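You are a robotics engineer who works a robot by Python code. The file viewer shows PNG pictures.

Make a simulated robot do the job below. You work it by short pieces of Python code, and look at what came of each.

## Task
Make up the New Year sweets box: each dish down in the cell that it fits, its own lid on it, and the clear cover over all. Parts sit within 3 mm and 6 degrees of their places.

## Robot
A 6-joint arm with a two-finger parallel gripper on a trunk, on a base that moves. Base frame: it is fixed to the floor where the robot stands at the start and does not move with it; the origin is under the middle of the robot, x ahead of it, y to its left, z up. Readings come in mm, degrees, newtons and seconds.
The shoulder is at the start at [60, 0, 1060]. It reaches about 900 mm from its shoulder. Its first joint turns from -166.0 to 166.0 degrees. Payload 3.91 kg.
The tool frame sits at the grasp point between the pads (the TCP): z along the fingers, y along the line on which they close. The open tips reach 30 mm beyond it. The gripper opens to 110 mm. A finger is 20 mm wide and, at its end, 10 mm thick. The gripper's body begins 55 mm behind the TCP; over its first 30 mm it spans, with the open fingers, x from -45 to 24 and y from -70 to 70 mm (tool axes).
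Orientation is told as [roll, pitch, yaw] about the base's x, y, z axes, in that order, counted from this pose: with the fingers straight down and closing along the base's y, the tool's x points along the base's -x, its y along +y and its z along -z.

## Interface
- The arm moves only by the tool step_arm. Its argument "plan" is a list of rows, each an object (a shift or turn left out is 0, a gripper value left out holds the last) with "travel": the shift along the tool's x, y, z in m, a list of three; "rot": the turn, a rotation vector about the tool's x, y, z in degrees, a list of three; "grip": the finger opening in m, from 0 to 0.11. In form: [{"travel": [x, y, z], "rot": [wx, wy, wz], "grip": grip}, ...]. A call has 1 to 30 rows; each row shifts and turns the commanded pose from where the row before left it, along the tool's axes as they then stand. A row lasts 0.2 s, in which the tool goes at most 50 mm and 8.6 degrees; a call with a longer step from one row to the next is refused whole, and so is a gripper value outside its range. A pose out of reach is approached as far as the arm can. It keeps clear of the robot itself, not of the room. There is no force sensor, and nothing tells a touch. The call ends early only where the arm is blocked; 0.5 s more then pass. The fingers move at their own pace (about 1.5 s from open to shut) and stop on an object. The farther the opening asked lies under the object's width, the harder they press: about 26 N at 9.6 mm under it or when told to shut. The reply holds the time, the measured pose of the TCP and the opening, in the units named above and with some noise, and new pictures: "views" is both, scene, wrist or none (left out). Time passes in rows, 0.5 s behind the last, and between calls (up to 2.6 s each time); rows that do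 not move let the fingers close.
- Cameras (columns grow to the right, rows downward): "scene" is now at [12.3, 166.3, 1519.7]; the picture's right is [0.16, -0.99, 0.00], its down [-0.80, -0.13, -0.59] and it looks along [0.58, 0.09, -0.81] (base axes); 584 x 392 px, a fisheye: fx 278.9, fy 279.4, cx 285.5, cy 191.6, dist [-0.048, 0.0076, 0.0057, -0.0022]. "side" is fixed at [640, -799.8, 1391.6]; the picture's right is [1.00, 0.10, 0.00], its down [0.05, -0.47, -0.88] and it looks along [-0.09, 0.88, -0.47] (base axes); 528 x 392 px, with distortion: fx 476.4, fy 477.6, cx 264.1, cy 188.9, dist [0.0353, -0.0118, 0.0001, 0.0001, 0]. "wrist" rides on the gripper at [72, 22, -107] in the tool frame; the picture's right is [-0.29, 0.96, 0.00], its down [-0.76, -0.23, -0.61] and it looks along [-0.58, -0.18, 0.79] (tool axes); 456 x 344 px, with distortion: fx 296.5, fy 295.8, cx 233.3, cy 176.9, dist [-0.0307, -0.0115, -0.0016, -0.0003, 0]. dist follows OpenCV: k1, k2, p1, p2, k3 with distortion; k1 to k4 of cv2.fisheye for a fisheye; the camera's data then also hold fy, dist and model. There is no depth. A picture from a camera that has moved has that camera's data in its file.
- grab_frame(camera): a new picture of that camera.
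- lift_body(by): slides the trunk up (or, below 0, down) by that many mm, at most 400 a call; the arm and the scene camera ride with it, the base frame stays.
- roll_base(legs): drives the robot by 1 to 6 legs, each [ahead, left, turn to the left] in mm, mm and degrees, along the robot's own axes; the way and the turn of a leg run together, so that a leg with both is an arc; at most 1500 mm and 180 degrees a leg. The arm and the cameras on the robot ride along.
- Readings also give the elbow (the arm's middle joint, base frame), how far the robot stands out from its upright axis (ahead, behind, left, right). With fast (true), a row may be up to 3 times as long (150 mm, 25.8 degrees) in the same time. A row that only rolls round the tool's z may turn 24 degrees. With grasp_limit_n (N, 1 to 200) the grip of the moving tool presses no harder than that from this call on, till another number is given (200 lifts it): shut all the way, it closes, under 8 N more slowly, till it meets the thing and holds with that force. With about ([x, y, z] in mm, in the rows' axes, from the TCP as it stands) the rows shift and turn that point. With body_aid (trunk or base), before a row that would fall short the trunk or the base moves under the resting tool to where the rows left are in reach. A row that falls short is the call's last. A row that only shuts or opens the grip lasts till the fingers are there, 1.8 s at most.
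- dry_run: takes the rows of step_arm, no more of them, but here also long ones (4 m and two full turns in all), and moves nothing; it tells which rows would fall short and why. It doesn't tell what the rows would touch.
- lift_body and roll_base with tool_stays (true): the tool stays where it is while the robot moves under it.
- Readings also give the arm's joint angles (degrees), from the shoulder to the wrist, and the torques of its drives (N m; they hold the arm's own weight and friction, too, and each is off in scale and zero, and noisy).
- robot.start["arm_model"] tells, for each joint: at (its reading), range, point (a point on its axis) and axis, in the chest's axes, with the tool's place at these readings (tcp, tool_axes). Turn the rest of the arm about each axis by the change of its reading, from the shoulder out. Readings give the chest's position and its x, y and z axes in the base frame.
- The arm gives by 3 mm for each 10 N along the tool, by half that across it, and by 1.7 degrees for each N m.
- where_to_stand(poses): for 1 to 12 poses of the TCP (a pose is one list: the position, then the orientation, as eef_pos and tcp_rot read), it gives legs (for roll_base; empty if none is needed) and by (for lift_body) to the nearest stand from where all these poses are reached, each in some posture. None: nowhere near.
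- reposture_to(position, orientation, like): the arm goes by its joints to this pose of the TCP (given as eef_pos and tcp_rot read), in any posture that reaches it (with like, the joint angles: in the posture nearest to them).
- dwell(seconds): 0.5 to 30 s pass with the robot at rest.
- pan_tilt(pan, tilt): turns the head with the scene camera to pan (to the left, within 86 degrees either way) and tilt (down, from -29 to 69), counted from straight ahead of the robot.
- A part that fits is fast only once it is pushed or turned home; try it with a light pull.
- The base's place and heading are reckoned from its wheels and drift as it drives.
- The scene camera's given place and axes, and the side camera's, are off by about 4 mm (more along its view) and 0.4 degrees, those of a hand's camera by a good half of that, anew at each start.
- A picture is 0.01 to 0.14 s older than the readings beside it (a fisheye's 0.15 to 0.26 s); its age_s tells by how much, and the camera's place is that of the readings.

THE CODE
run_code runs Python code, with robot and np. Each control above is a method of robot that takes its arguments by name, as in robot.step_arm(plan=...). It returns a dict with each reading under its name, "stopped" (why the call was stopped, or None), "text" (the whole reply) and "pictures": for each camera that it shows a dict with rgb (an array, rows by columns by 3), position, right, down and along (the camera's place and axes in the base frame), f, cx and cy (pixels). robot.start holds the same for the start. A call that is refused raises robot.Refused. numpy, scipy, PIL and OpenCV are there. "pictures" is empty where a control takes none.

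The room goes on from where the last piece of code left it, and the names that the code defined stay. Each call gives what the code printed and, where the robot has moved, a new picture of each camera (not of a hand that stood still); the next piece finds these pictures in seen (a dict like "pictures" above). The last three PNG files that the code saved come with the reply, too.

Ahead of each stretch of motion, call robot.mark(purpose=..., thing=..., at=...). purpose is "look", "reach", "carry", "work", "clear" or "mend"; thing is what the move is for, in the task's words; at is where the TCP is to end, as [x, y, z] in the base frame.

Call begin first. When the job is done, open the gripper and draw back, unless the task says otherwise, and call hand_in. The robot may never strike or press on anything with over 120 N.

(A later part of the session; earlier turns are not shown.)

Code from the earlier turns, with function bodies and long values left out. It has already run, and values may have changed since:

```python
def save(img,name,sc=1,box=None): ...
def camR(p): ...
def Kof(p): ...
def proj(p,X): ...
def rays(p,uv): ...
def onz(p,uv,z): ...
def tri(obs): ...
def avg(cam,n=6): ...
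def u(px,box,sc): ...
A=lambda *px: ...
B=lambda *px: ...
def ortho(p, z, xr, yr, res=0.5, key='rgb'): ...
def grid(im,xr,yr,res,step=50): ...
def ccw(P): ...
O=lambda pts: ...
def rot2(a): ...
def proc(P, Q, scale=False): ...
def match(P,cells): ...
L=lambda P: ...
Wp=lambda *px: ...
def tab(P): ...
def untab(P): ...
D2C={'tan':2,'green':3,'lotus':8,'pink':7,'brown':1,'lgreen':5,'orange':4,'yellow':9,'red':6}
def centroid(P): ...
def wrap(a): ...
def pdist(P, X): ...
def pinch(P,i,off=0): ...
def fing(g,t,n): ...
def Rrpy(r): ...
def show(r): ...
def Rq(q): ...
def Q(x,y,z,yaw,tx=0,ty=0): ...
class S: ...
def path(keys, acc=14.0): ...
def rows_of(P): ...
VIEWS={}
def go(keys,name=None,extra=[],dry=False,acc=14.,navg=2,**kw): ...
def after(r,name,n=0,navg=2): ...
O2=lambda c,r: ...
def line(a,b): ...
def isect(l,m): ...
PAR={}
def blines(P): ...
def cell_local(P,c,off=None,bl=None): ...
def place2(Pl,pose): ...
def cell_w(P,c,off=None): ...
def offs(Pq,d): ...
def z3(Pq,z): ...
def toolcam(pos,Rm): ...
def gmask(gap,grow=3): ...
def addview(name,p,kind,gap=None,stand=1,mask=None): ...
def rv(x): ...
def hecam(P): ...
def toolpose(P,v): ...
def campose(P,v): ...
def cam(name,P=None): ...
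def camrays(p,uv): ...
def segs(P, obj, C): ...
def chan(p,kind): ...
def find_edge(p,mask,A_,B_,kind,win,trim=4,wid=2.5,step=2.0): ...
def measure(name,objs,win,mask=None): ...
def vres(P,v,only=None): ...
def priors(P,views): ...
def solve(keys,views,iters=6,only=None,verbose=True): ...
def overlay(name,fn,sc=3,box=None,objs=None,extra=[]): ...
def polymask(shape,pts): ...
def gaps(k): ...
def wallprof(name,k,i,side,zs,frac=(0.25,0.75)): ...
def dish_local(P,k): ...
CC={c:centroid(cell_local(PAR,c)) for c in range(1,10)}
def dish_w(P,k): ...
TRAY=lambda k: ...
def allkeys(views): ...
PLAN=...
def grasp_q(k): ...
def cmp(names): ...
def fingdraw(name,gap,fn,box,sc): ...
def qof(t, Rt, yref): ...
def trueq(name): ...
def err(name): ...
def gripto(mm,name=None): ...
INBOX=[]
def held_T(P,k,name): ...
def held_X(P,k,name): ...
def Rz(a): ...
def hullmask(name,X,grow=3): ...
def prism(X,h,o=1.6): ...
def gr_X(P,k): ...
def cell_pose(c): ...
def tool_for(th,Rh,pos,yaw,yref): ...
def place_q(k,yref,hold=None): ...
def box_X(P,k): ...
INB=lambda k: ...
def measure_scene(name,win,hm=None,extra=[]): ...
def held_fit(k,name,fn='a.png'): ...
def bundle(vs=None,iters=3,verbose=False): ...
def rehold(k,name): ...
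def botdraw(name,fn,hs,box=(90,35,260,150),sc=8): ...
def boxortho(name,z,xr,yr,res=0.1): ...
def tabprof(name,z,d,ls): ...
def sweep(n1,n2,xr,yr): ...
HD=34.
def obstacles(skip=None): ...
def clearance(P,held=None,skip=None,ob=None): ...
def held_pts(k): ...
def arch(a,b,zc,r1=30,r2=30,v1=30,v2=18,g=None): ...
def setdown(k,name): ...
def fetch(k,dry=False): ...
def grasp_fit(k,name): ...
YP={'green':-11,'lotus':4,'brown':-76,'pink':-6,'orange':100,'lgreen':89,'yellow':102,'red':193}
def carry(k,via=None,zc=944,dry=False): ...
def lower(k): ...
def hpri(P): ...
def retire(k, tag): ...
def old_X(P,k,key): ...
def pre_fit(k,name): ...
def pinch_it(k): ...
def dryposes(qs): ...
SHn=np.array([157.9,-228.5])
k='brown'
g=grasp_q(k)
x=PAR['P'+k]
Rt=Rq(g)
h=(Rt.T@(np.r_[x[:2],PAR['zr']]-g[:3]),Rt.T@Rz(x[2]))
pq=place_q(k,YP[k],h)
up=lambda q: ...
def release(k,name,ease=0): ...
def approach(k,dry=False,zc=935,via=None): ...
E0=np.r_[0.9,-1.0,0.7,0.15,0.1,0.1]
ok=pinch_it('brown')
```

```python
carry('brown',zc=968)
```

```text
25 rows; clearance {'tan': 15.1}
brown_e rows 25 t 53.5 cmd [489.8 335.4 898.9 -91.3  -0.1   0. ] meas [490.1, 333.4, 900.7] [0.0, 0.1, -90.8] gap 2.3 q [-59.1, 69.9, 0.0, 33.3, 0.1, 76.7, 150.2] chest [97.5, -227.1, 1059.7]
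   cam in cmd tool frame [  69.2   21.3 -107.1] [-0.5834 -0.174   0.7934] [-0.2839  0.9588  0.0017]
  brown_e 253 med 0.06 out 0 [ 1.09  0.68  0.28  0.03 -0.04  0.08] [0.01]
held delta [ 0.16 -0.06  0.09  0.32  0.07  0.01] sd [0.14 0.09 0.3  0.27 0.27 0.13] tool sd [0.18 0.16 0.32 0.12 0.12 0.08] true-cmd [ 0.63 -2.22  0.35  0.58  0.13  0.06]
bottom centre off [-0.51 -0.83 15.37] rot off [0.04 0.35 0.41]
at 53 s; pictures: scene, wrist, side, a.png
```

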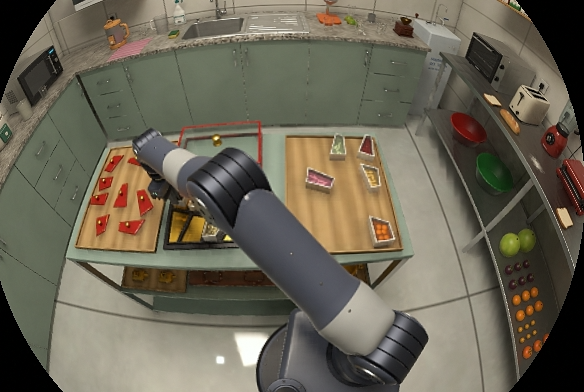

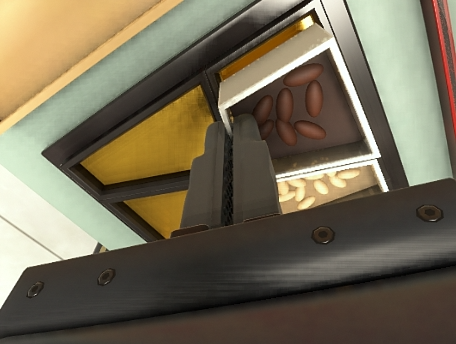

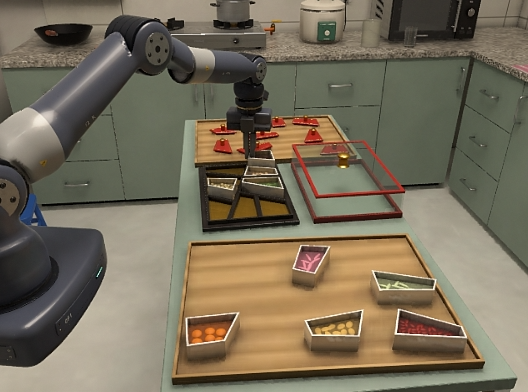

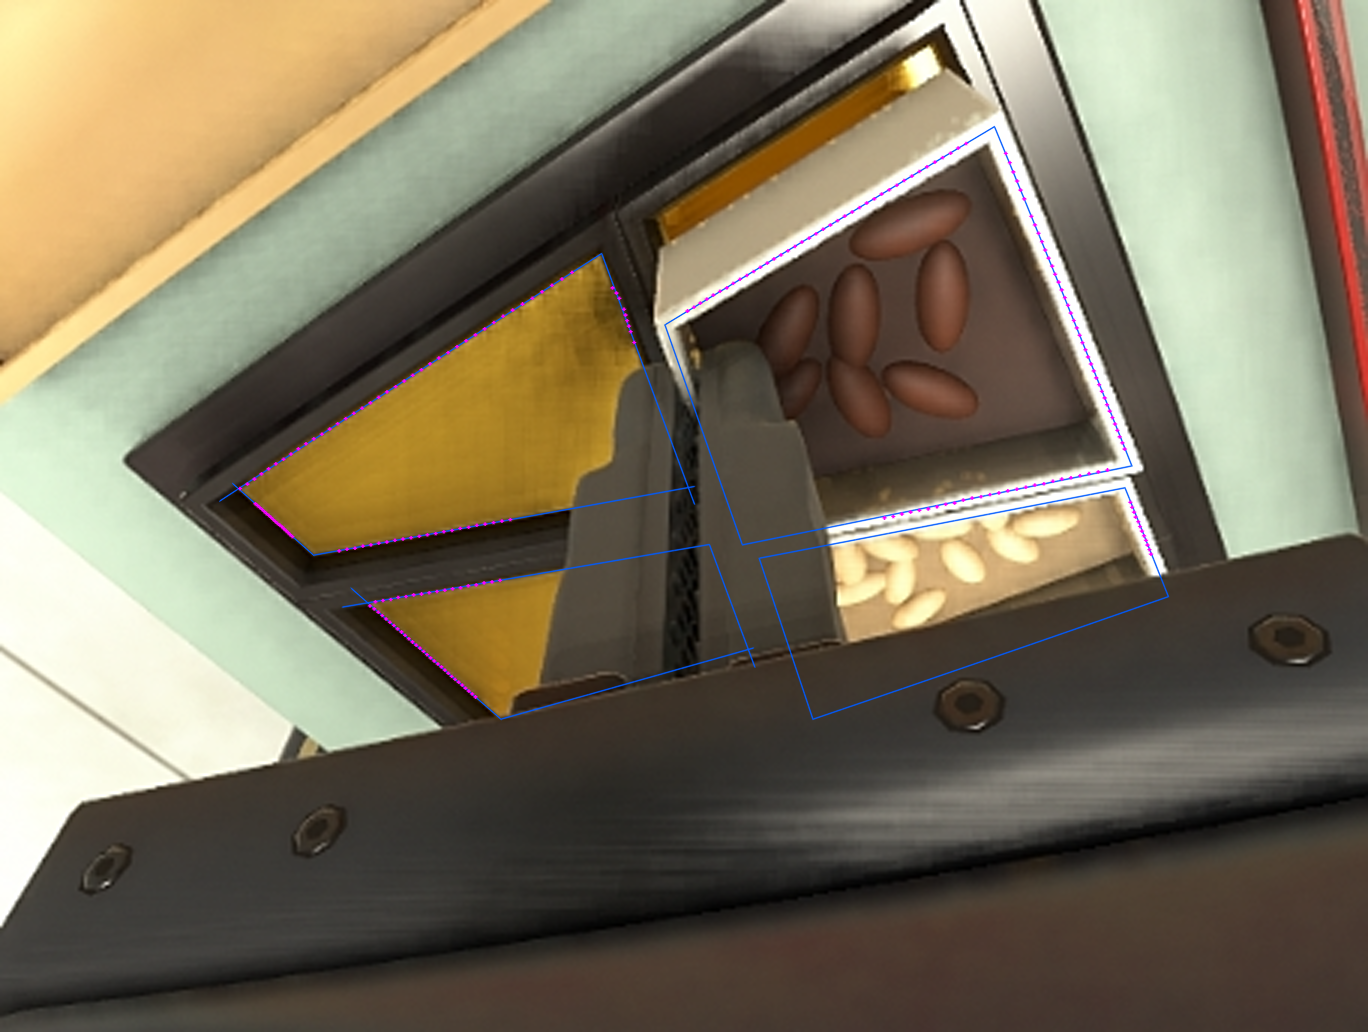

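```python
def seated(k):
    t,Rm=held_T(PAR,k,k+'_f'); cp=cell_pose(D2C[k]); d=t-Rm[:,2]*HD-np.r_[cp[:2],PAR['zf']]
    return np.hypot(*d[:2])<1.5 and abs(d[2])<1.3
lower('brown')
if seated('brown'):
    overlay('brown_f','b.png',2); release('brown','brown_f'); approach('pink')
```

```text
[  0.18   1.09 -15.56  -0.41  -0.35  -0.03]
brown_f rows 4 t 54.5 cmd [490.  336.5 882.5 -91.7  -0.4  -0. ] meas [491.5, 333.7, 884.2] [0.3, 0.0, -91.4] gap 2.3 q [-59.2, 71.3, 0.0, 33.4, -0.2, 75.1, 150.8] chest [97.4, -227.2, 1059.7]
   cam in cmd tool frame [  70.2   21.9 -108.4] [-0.5816 -0.1757  0.7944] [-0.2837  0.9588  0.0044]
  brown_f 243 med 0.08 out 0 [ 0.57 -0.92 -0.8   0.07 -0.33 -0.05] [-0.04]
held delta [ 0.16 -0.07 -0.07  0.12 -0.08  0.01] sd [0.15 0.09 0.3  0.27 0.27 0.14] tool sd [0.26 0.22 0.29 0.13 0.08 0.08] true-cmd [ 0.45 -2.58  0.53  0.45 -0.03  0.24]
bottom centre off [ 0.06 -0.34 -0.27] rot off [ 0.01 -0.36 -0.12]
torques [[-0.29, -23.36, -1.29, -5.82, 0.02, -0.07, 0.15], [0.94, -22.81, -1.23, -6.33, -0.21, -0.36, 0.13]]
None rows 0 t 55.3 cmd [490.  336.5 882.5 -91.7  -0.4  -0. ] meas [492.3, 334.6, 882.2] [0.2, -0.1, -91.9] gap 18.2 q [-59.1, 71.5, 0.0, 33.1, -0.2, 75.2, 151.2] chest [97.5, -227.2, 1059.7]
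in box [-0.23 -0.31 -0.12]
15 rows; clearance {'brown': 18.1, 'pink': 18.7}
pink_b rows 15 t 59.3 cmd [ 676.   -80.6  906.6 -108.7   -0.1   -0.1] meas [677.3, -81.4, 908.9] [0.0, 0.0, -108.4] gap 18.2 q [-15.7, 51.3, 0.0, 69.1, 0.0, 59.5, 124.4] chest [97.0, -228.2, 1059.9]
   cam in cmd tool frame [  71.7   22.1 -109.1] [-0.5804 -0.1761  0.7951] [-0.2875  0.9578  0.0024]
  pink_b 149 med 0.07 out 0 [ 1.42  0.58 -0.76  0.02 -0.17 -0.01] [0.]
edge points [40, 20, 13, 29] res 0.08 true-cmd [1.56 0.5  1.18 0.27 0.01 0.28]
at 59 s; pictures: scene, wrist, side, b.png, a.png
```

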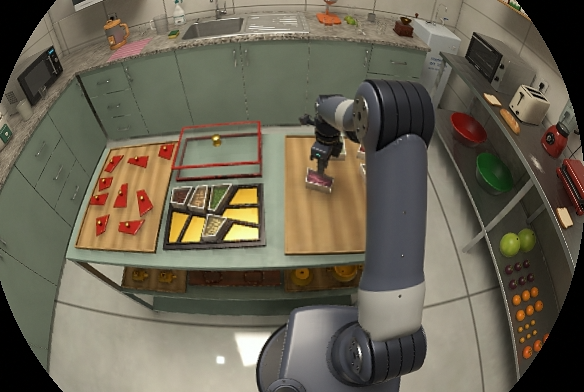

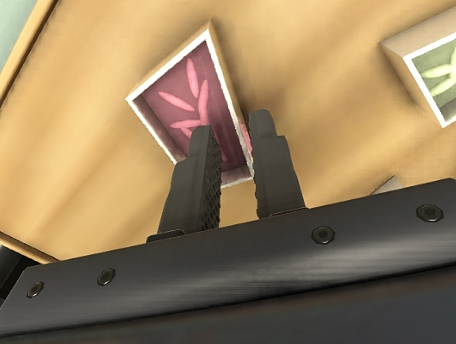

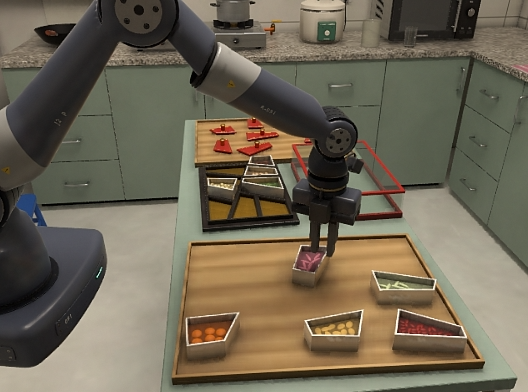

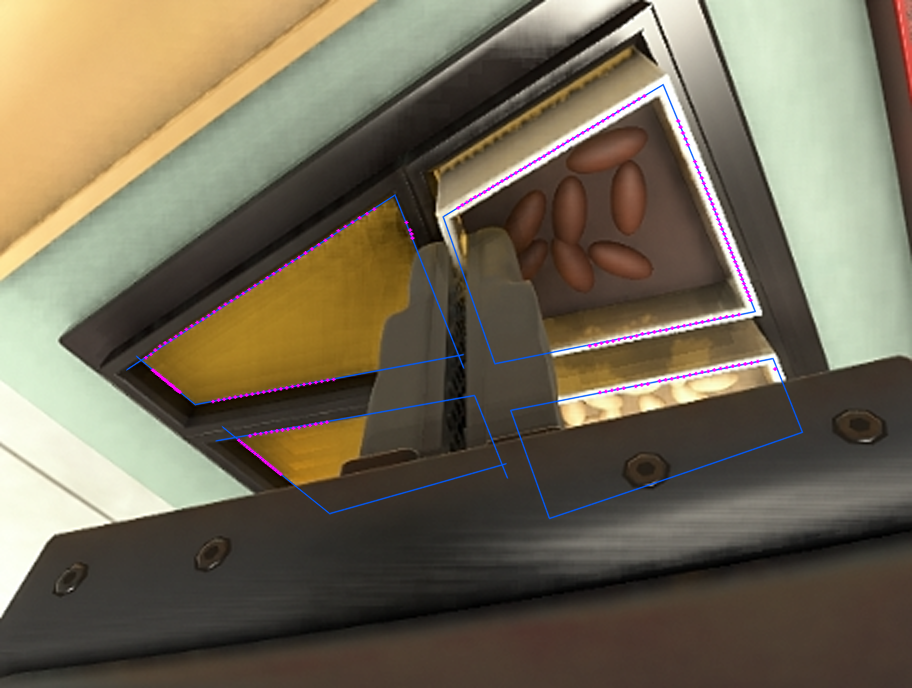

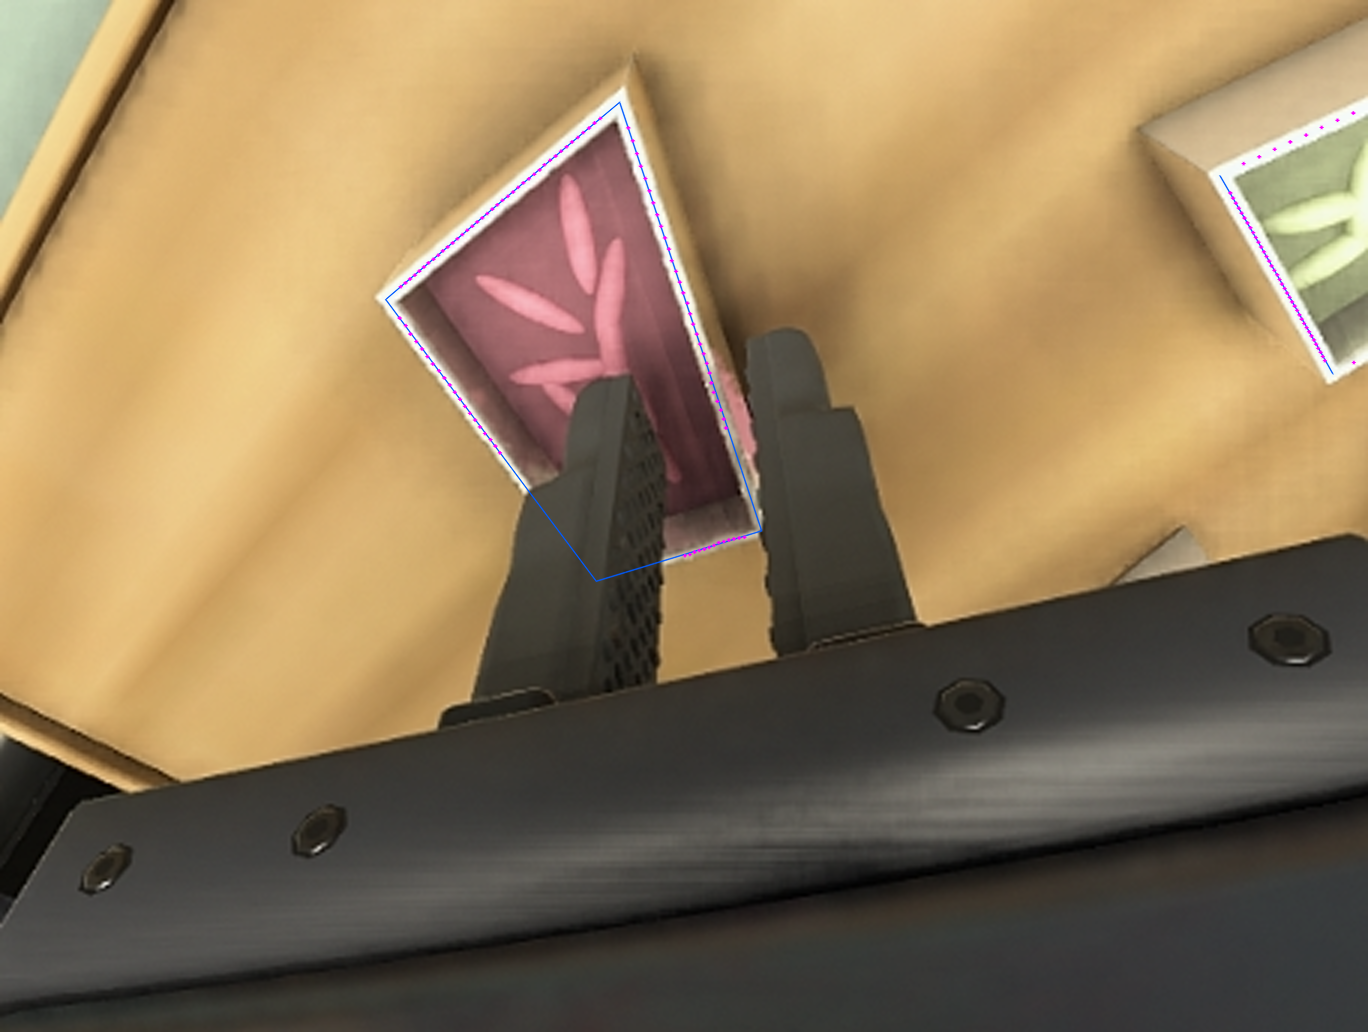

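```python
bundle(); print({k:PAR['B'+k].round(2) for k in INBOX})
if pinch_it('pink'):
    overlay('pink_c','b.png',2); carry('pink',zc=950)
```

```text
{'box': array([489.59, 218.64,   0.25]), 'half': array([ 94.82, 139.85]), 'zf': array([828.38]), 'hf': array([7.34]), 'w': array([6.08]), 'zr': array([857.75]), 'he': array([ 0.02, -1.38,  4.67, -0.19,  0.  , -0.03]), 'gapd': array([2.36]), 'hd': array([33.65])}
{'tan': array([-0.41, -0.51,  0.14]), 'green': array([-0.25, -0.82,  0.06]), 'lotus': array([ 0.04,  0.06, -0.03]), 'brown': array([-0.23, -0.31, -0.12])}
pink_c rows 6 t 61.1 cmd [ 675.6  -81.6  878.3 -108.8   -0.1   -0.2] meas [676.7, -83.5, 881.5] [0.1, -0.5, -108.5] gap 2.5 q [-15.6, 54.0, 0.0, 69.9, -0.5, 56.3, 124.7] chest [97.0, -228.2, 1059.9]
   cam in cmd tool frame [  72.6   22.7 -107.5] [-0.5868 -0.1739  0.7908] [-0.2876  0.9578 -0.0027]
  pink_c 88 med 0.06 out 0 [ 0.11 -0.67 -0.34 -0.01 -0.08 -0.03] [0.]
dish moved by [-0.02  0.47 -0.14] true-cmd [ 1.05 -0.98  0.48  0.24 -0.07 -0.25]
rim in tool [[49.3, -0.2, 20.6], [30.9, -51.7, 20.6], [-42.6, -39.5, 21.3], [-39.8, -0.4, 21.3]]
[-0.27, -18.86, -1.29, -4.54, 0.08, 0.0, 0.14]
20 rows; clearance {'green': 19.1, 'lotus': 14.9, 'tan': 14.4}
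pink_e rows 20 t 65.9 cmd [431.3 282.6 898.7  -5.5  -0.2  -0.6] meas [432.5, 281.0, 898.8] [0.1, -0.8, -5.4] gap 2.5 q [-61.7, 57.2, 0.0, 59.3, -0.8, 63.0, 67.6] chest [97.2, -227.3, 1060.0]
   cam in cmd tool frame [  71.5   20.7 -106.1] [-0.5844 -0.178   0.7918] [-0.289   0.9574  0.002 ]
  pink_e 430 med 0.1 out 0 [-0.42  0.43  0.28  0.02 -0.17  0.09] [0.06]
held delta [ 0.07  0.04  0.05 -0.03  0.01 -0.03] sd [0.11 0.12 0.29 0.26 0.3  0.14] tool sd [0.12 0.08 0.11 0.04 0.09 0.04] true-cmd [ 0.18 -1.14 -0.36  0.28  0.21 -0.27]
bottom centre off [-0.38 -0.23 14.91] rot off [-0.12 -0.36  0.16]
at 66 s; pictures: scene, wrist, side, b.png, a.png
```

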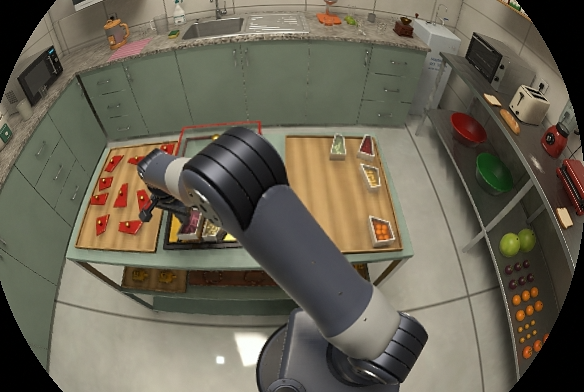

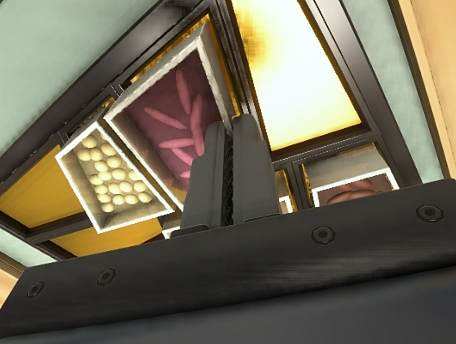

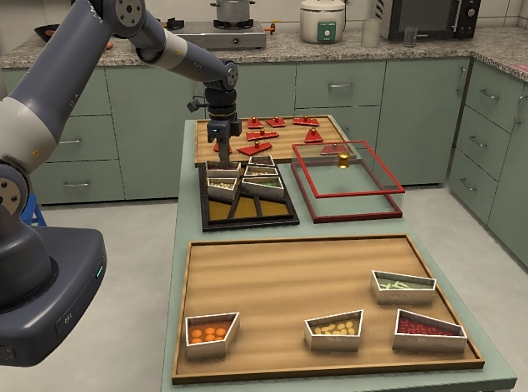

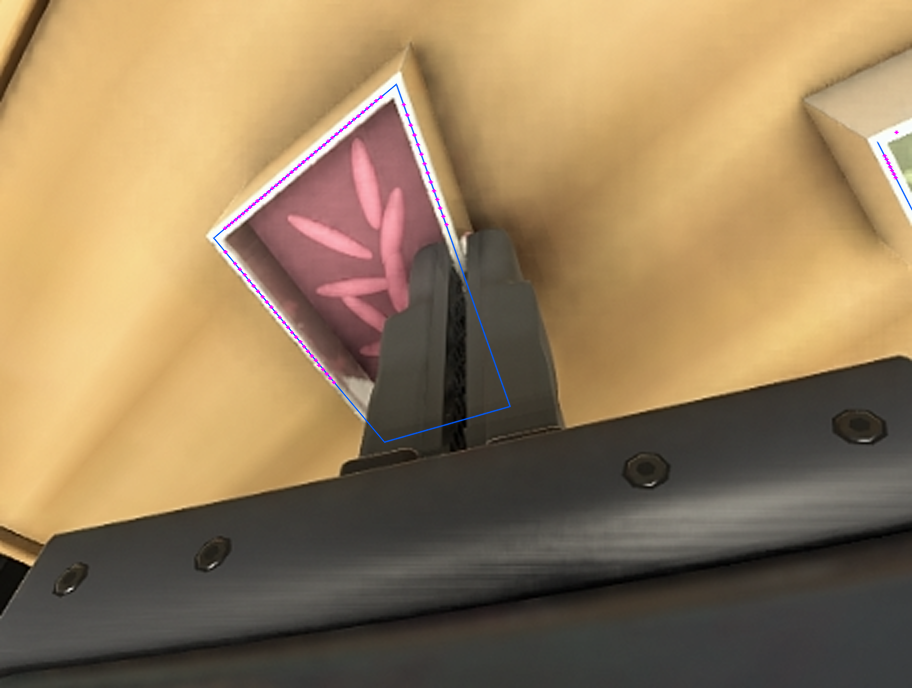

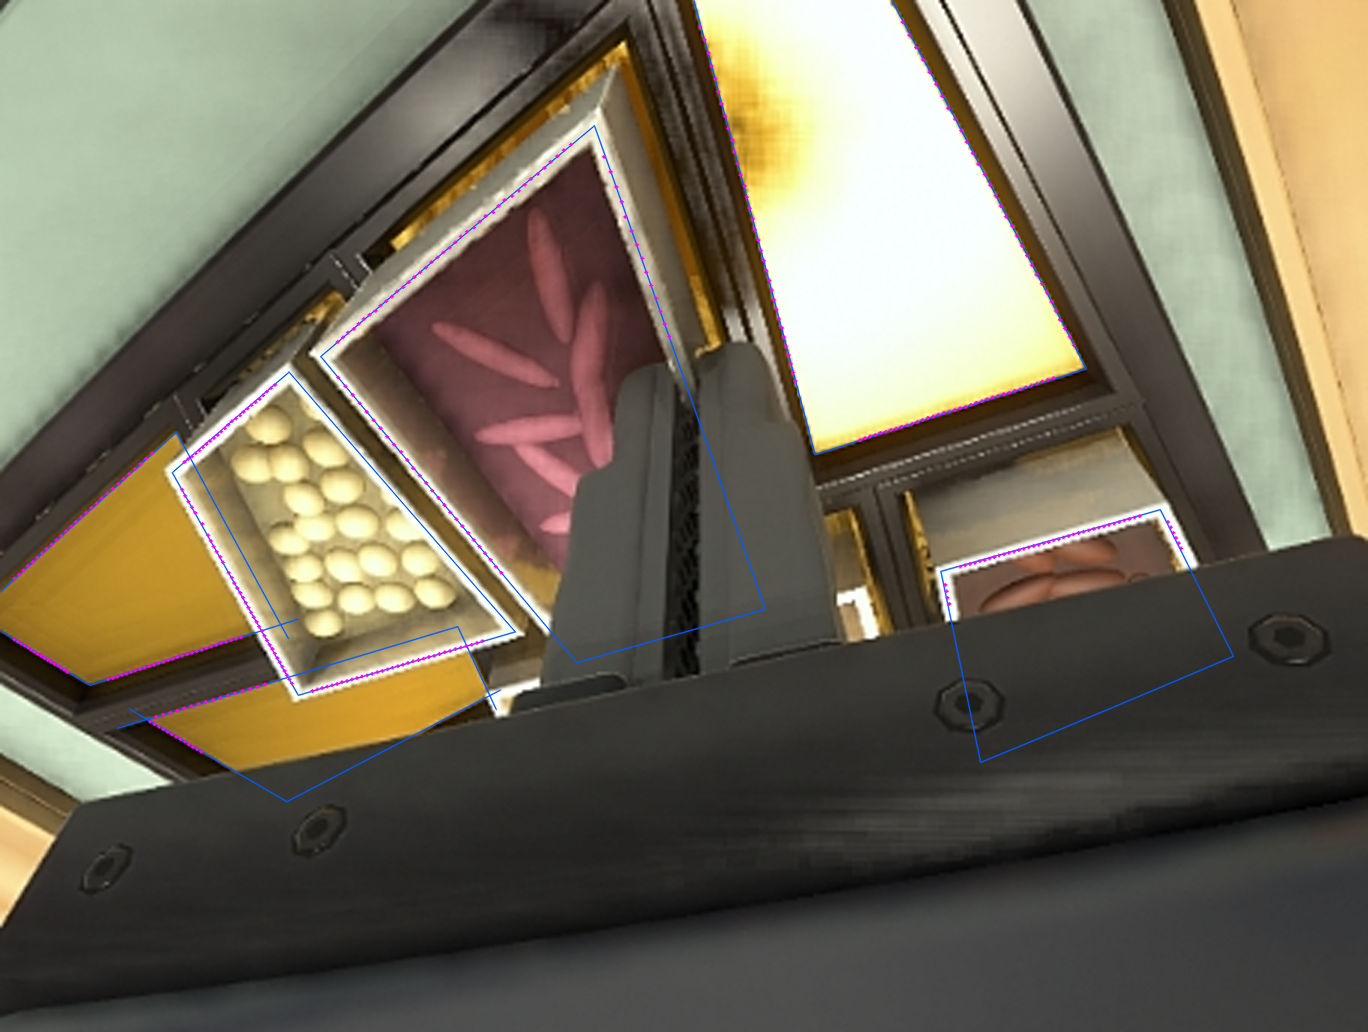

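```python
lower('pink')
if seated('pink'):
    overlay('pink_f','b.png',2); release('pink','pink_f'); approach('orange')
```

```text
[  0.79   0.11 -14.89  -0.16  -0.08   0.37]
pink_f rows 4 t 67.0 cmd [432.1 282.7 883.   -5.6  -0.3  -0.2] meas [434.4, 281.5, 884.4] [0.4, -0.1, -5.4] gap 2.5 q [-61.2, 58.5, 0.0, 59.5, 0.1, 61.4, 66.8] chest [97.1, -227.2, 1060.0]
   cam in cmd tool frame [  70.3   20.7 -107.1] [-0.5797 -0.1734  0.7962] [-0.2866  0.958  -0.0001]
  pink_f 363 med 0.09 out 0 [-0.55 -0.73  1.13 -0.01 -0.26  0.03] [0.09]
held delta [0.09 0.06 0.01 0.04 0.01 0.02] sd [0.11 0.12 0.29 0.26 0.3  0.14] tool sd [0.1  0.07 0.1  0.05 0.08 0.04] true-cmd [ 0.66 -1.71  0.94  0.37 -0.01 -0.01]
bottom centre off [ 0.24 -0.36  0.49] rot off [0.18 0.25 0.04]
torques [[-0.37, -20.78, -1.32, -5.3, 0.04, 0.11, 0.16], [0.67, -20.86, -1.36, -5.36, -0.25, -0.05, 0.11]]
None rows 0 t 67.8 cmd [432.1 282.7 883.   -5.6  -0.3  -0.2] meas [435.1, 280.1, 884.9] [0.4, 0.0, -5.4] gap 18.4 q [-61.2, 58.6, 0.0, 59.4, 0.1, 61.6, 66.7] chest [97.2, -227.3, 1060.0]
in box [ 0.27 -0.54  0.04]
16 rows; clearance {'pink': 20.6, 'orange': 18.7}
orange_b rows 16 t 72.2 cmd [ 497.5 -243.8  906.5   14.1   -0.1   -0.1] meas [500.4, -245.8, 908.1] [0.0, -0.3, 14.0] gap 18.4 q [3.2, 29.3, 0.0, 111.3, 0.4, 39.1, -17.2] chest [98.5, -229.4, 1060.2]
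   cam in cmd tool frame [  70.5   19.2 -107.5] [-0.5842 -0.1768  0.7921] [-0.2913  0.9566 -0.0013]
  orange_b 113 med 0.13 out 0 [-0.17  1.02  0.16 -0.03  0.02  0.05] [0.]
edge points [25, 40, 37, 11] res 0.13 true-cmd [ 2.18 -1.26  0.88  0.1   0.07 -0.1 ]
at 72 s; pictures: scene, wrist, side, b.png, a.png
```

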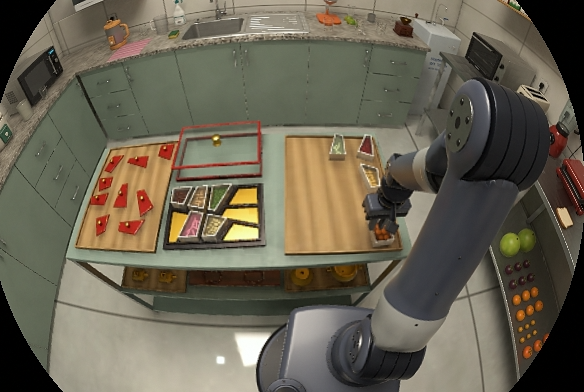

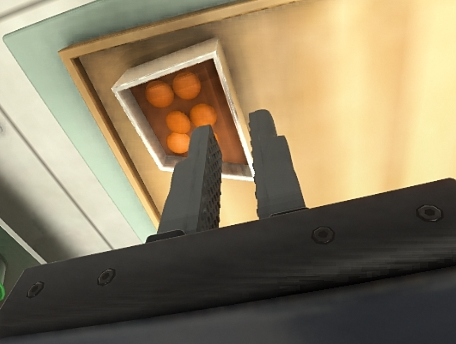

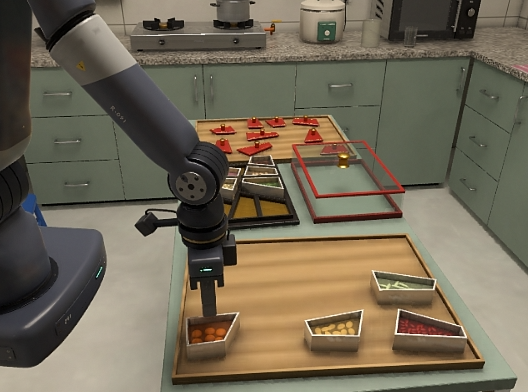

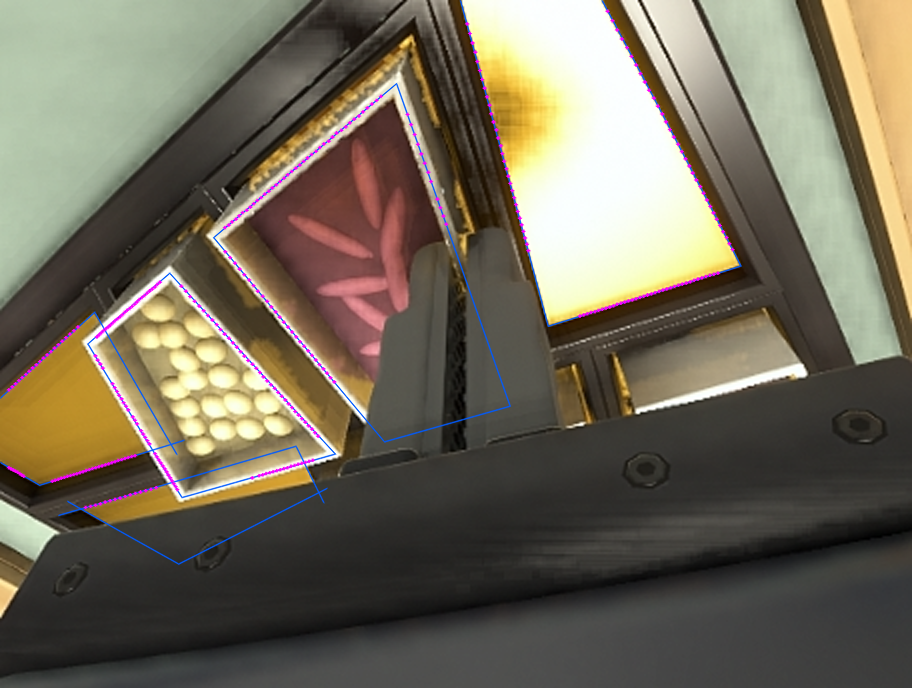

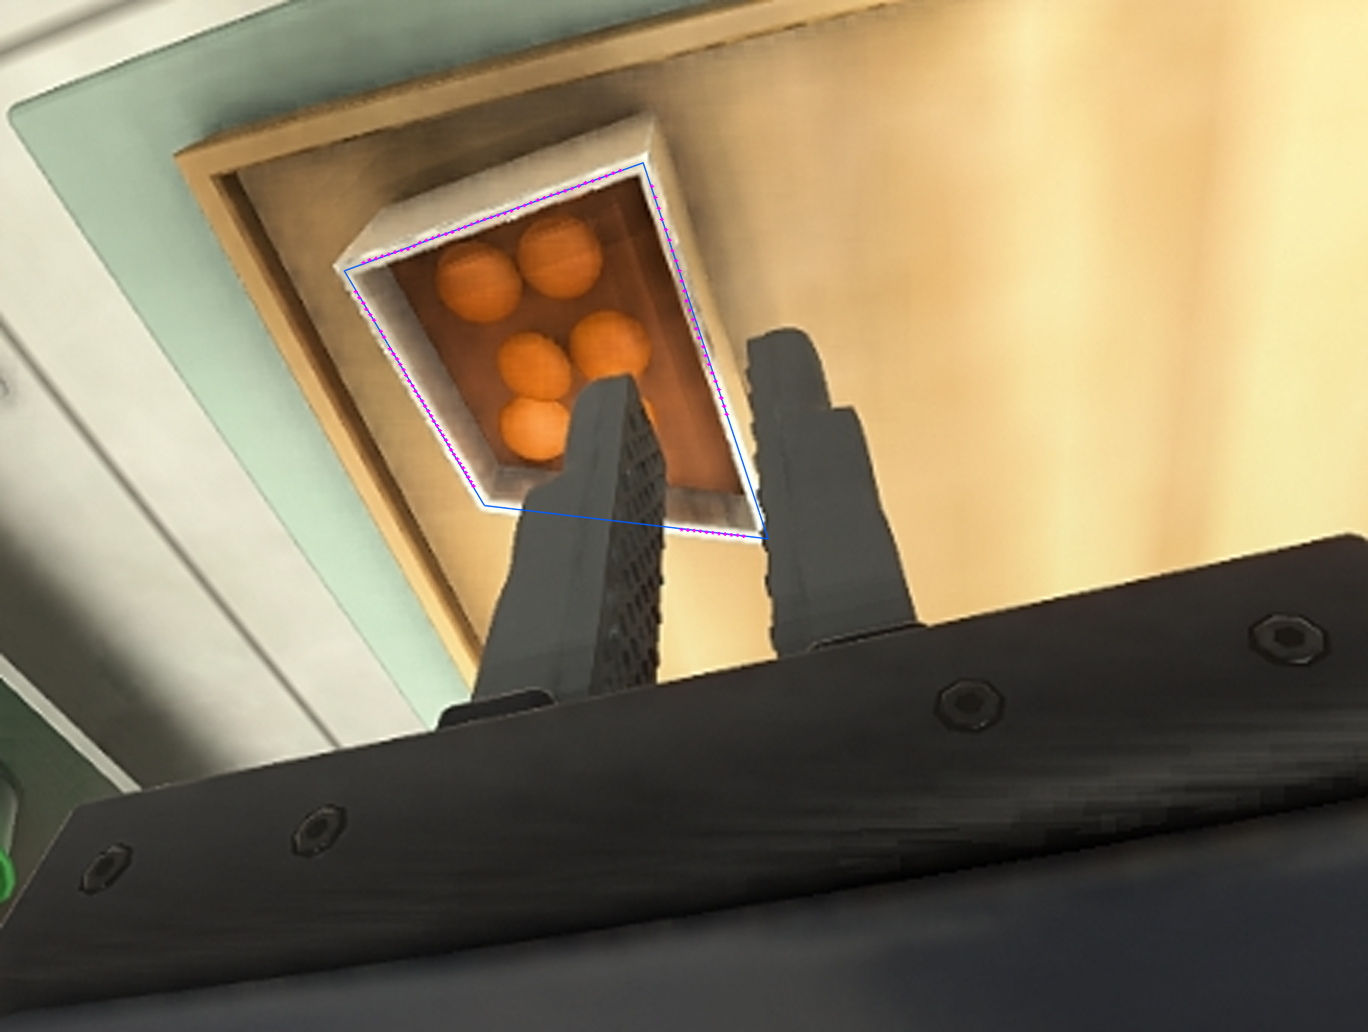

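```python
if pinch_it('orange'):
    overlay('orange_c','b.png',2); carry('orange',zc=944)
```

```text
orange_c rows 6 t 74.1 cmd [ 496.6 -243.6  878.4   14.1   -0.1    0. ] meas [498.7, -244.7, 880.0] [0.1, 0.2, 13.9] gap 2.4 q [3.0, 33.8, 0.0, 111.8, 0.1, 34.7, -16.8] chest [98.6, -229.3, 1060.2]
   cam in cmd tool frame [  70.7   20.7 -107.7] [-0.5788 -0.1768  0.7961] [-0.2913  0.9566  0.0007]
  orange_c 89 med 0.12 out 0 [ 0.19  0.05  0.13 -0.02 -0.05  0.  ] [0.]
dish moved by [-0.87 -0.23  0.02] true-cmd [ 1.28 -1.04  0.52  0.06  0.07  0.22]
rim in tool [[-46.6, -0.2, 21.0], [35.4, -0.3, 21.4], [33.7, -56.6, 21.3], [-20.3, -55.0, 21.1]]
[-0.47, -12.15, -1.35, -2.16, 0.01, 0.04, 0.18]
17 rows; clearance {'green': 12.2}
orange_e rows 17 t 78.5 cmd [542.2 134.3 898.9 102.4  -0.1   0.2] meas [542.8, 133.9, 900.1] [0.2, 0.2, 102.4] gap 2.4 q [-42.9, 50.8, 0.0, 71.8, -0.1, 57.6, -59.2] chest [98.1, -228.7, 1060.0]
   cam in cmd tool frame [  73.1   20.8 -108.7] [-0.581  -0.1744  0.795 ] [-0.2896  0.9572 -0.0017]
  orange_e 336 med 0.12 out 1 [ 0.31 -0.42 -0.48  0.09 -0.07 -0.17] [-0.04]
held delta [-0.08  0.09  0.07 -0.11 -0.1   0.03] sd [0.13 0.13 0.29 0.24 0.26 0.15] tool sd [0.14 0.17 0.24 0.11 0.1  0.06] true-cmd [ 1.51 -1.5   1.02 -0.02  0.03  0.05]
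bottom centre off [ 0.38 -0.46 16.17] rot off [ 0.1   0.2  -0.19]
at 79 s; pictures: scene, wrist, side, b.png, a.png
```

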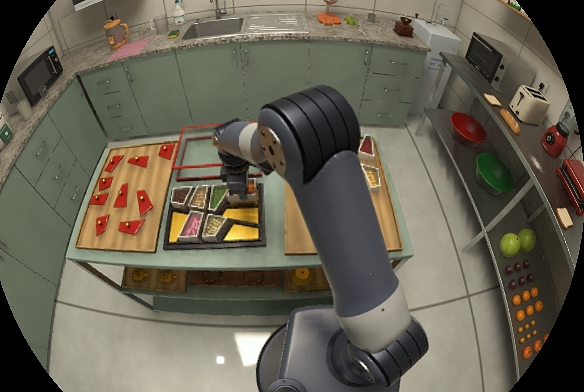

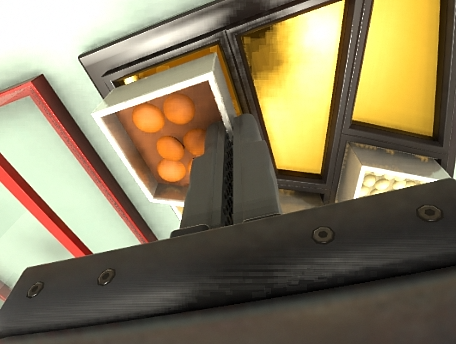

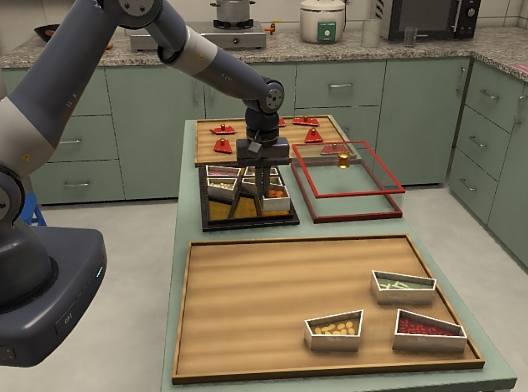

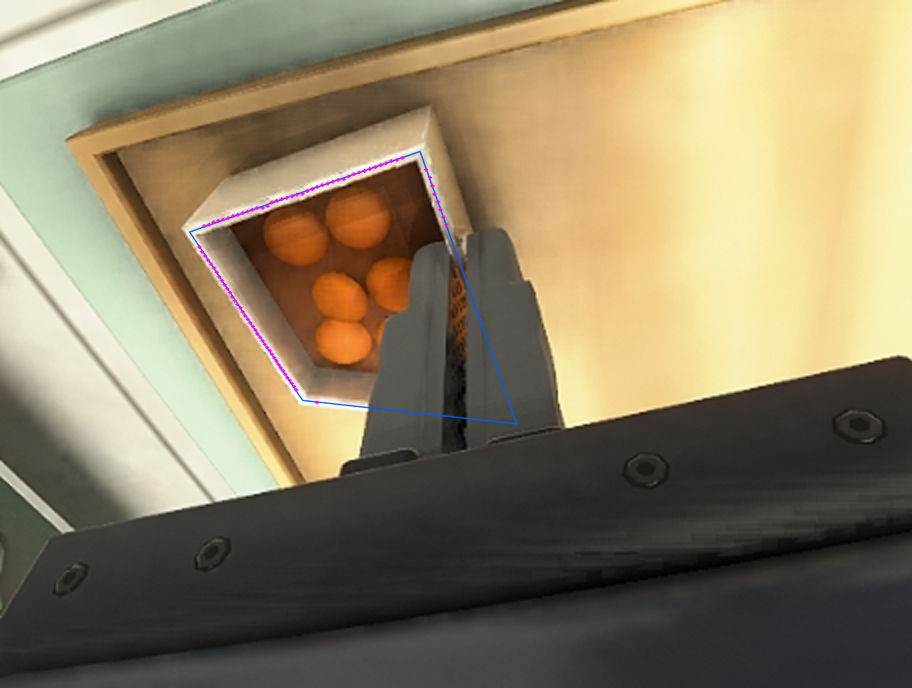

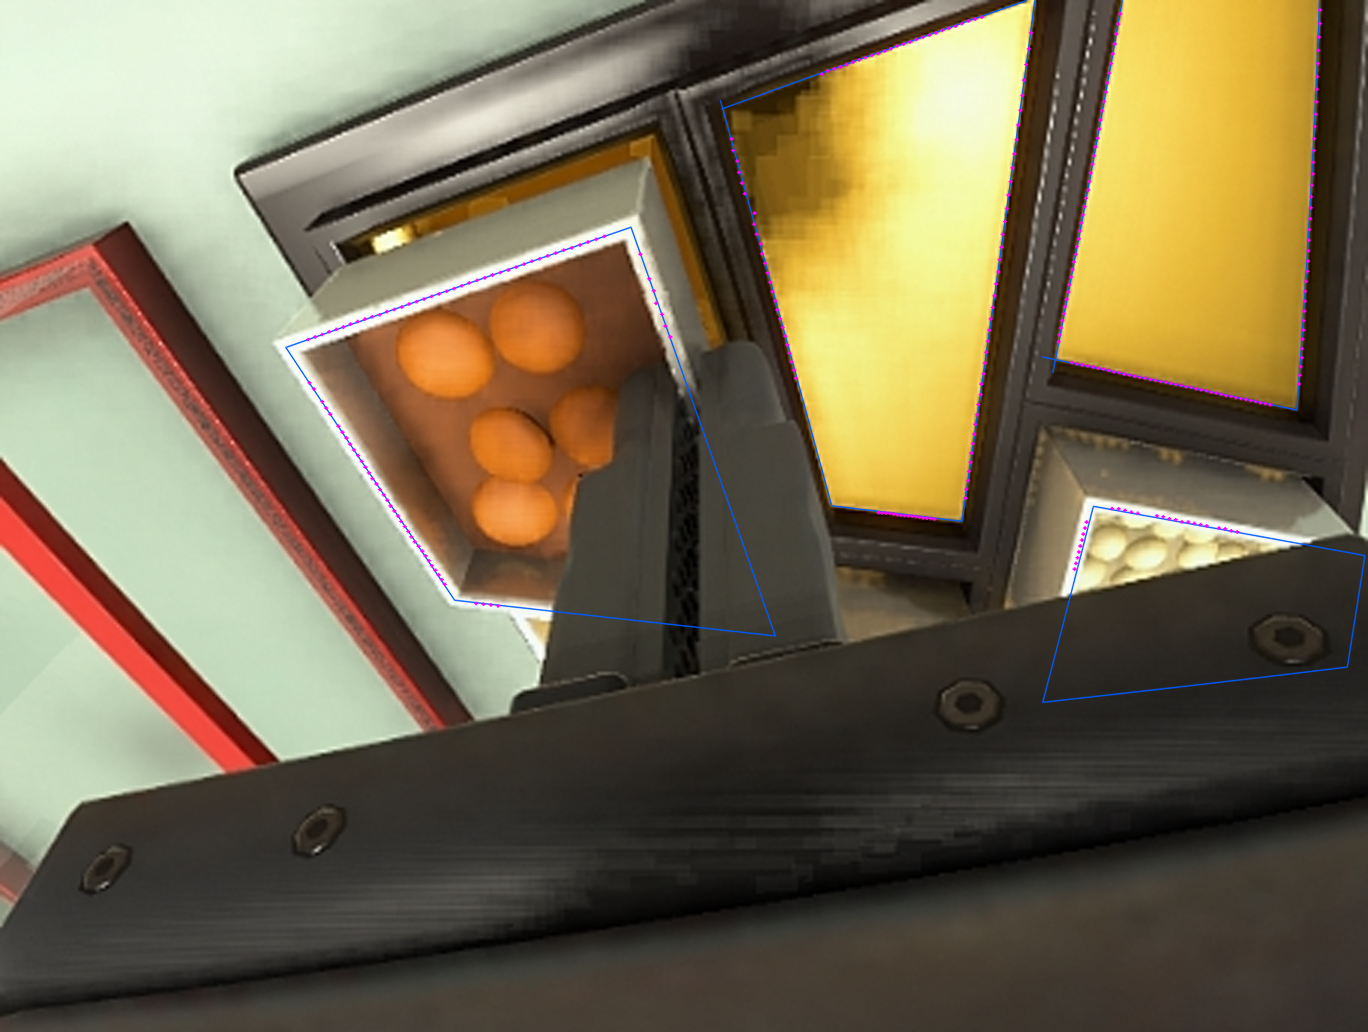

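```python
lower('orange')
if seated('orange'):
    overlay('orange_f','b.png',2); release('orange','orange_f'); approach('lgreen')
```

```text
[ -0.56   0.47 -16.25   0.19   0.18   0.14]
orange_f rows 4 t 79.6 cmd [541.6 134.7 881.8 102.6   0.1   0.3] meas [543.3, 133.4, 884.6] [-0.1, 0.2, 102.9] gap 2.4 q [-43.0, 52.2, 0.0, 72.7, -0.3, 54.9, -59.4] chest [98.1, -228.6, 1060.1]
   cam in cmd tool frame [  73.    20.8 -107.6] [-0.5834 -0.1755  0.793 ] [-0.2864  0.9581  0.0013]
  orange_f 278 med 0.1 out 1 [-0.03 -1.94  0.27  0.07 -0.02 -0.11] [0.02]
held delta [-0.09  0.07  0.05 -0.11 -0.1   0.07] sd [0.12 0.12 0.29 0.24 0.26 0.14] tool sd [0.13 0.14 0.24 0.12 0.11 0.06] true-cmd [ 1.16 -2.5   0.96  0.24  0.2  -0.07]
bottom centre off [-0.21 -0.74 -0.75] rot off [ 0.16 -0.14  0.21]
torques [[-0.23, -19.04, -1.21, -4.56, 0.03, 0.09, 0.14], [-0.25, -18.53, -1.34, -4.04, -0.28, 0.16, 0.16]]
None rows 0 t 80.1 cmd [541.6 134.7 881.8 102.6   0.1   0.3] meas [543.1, 133.0, 884.6] [-0.1, 0.3, 102.9] gap 18.6 q [-43.0, 52.2, 0.0, 72.7, -0.4, 55.0, -59.4] chest [98.1, -228.7, 1060.0]
in box [-0.49 -0.74  0.21]
18 rows; clearance {'orange': 18.8, 'lgreen': 18.7}
lgreen_b rows 18 t 84.2 cmd [ 816.7 -107.9  906.5   -7.1   -0.1   -0.1] meas [818.9, -108.3, 910.5] [0.2, 0.0, -7.1] gap 18.6 q [-10.0, 74.0, 0.0, 23.5, 0.2, 82.3, 17.3] chest [98.5, -229.3, 1059.2]
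   cam in cmd tool frame [  69.2   20.5 -108.6] [-0.5808 -0.1751  0.7949] [-0.2895  0.9572 -0.0007]
  lgreen_b 197 med 0.09 out 0 [-1.31  1.12  0.36 -0.19 -0.04 -0.06] [0.]
edge points [27, 40, 21, 15] res 0.13 true-cmd [ 1.15 -0.53  1.83  0.1   0.19  0.07]
at 84 s; pictures: scene, wrist, side, b.png, a.png
```

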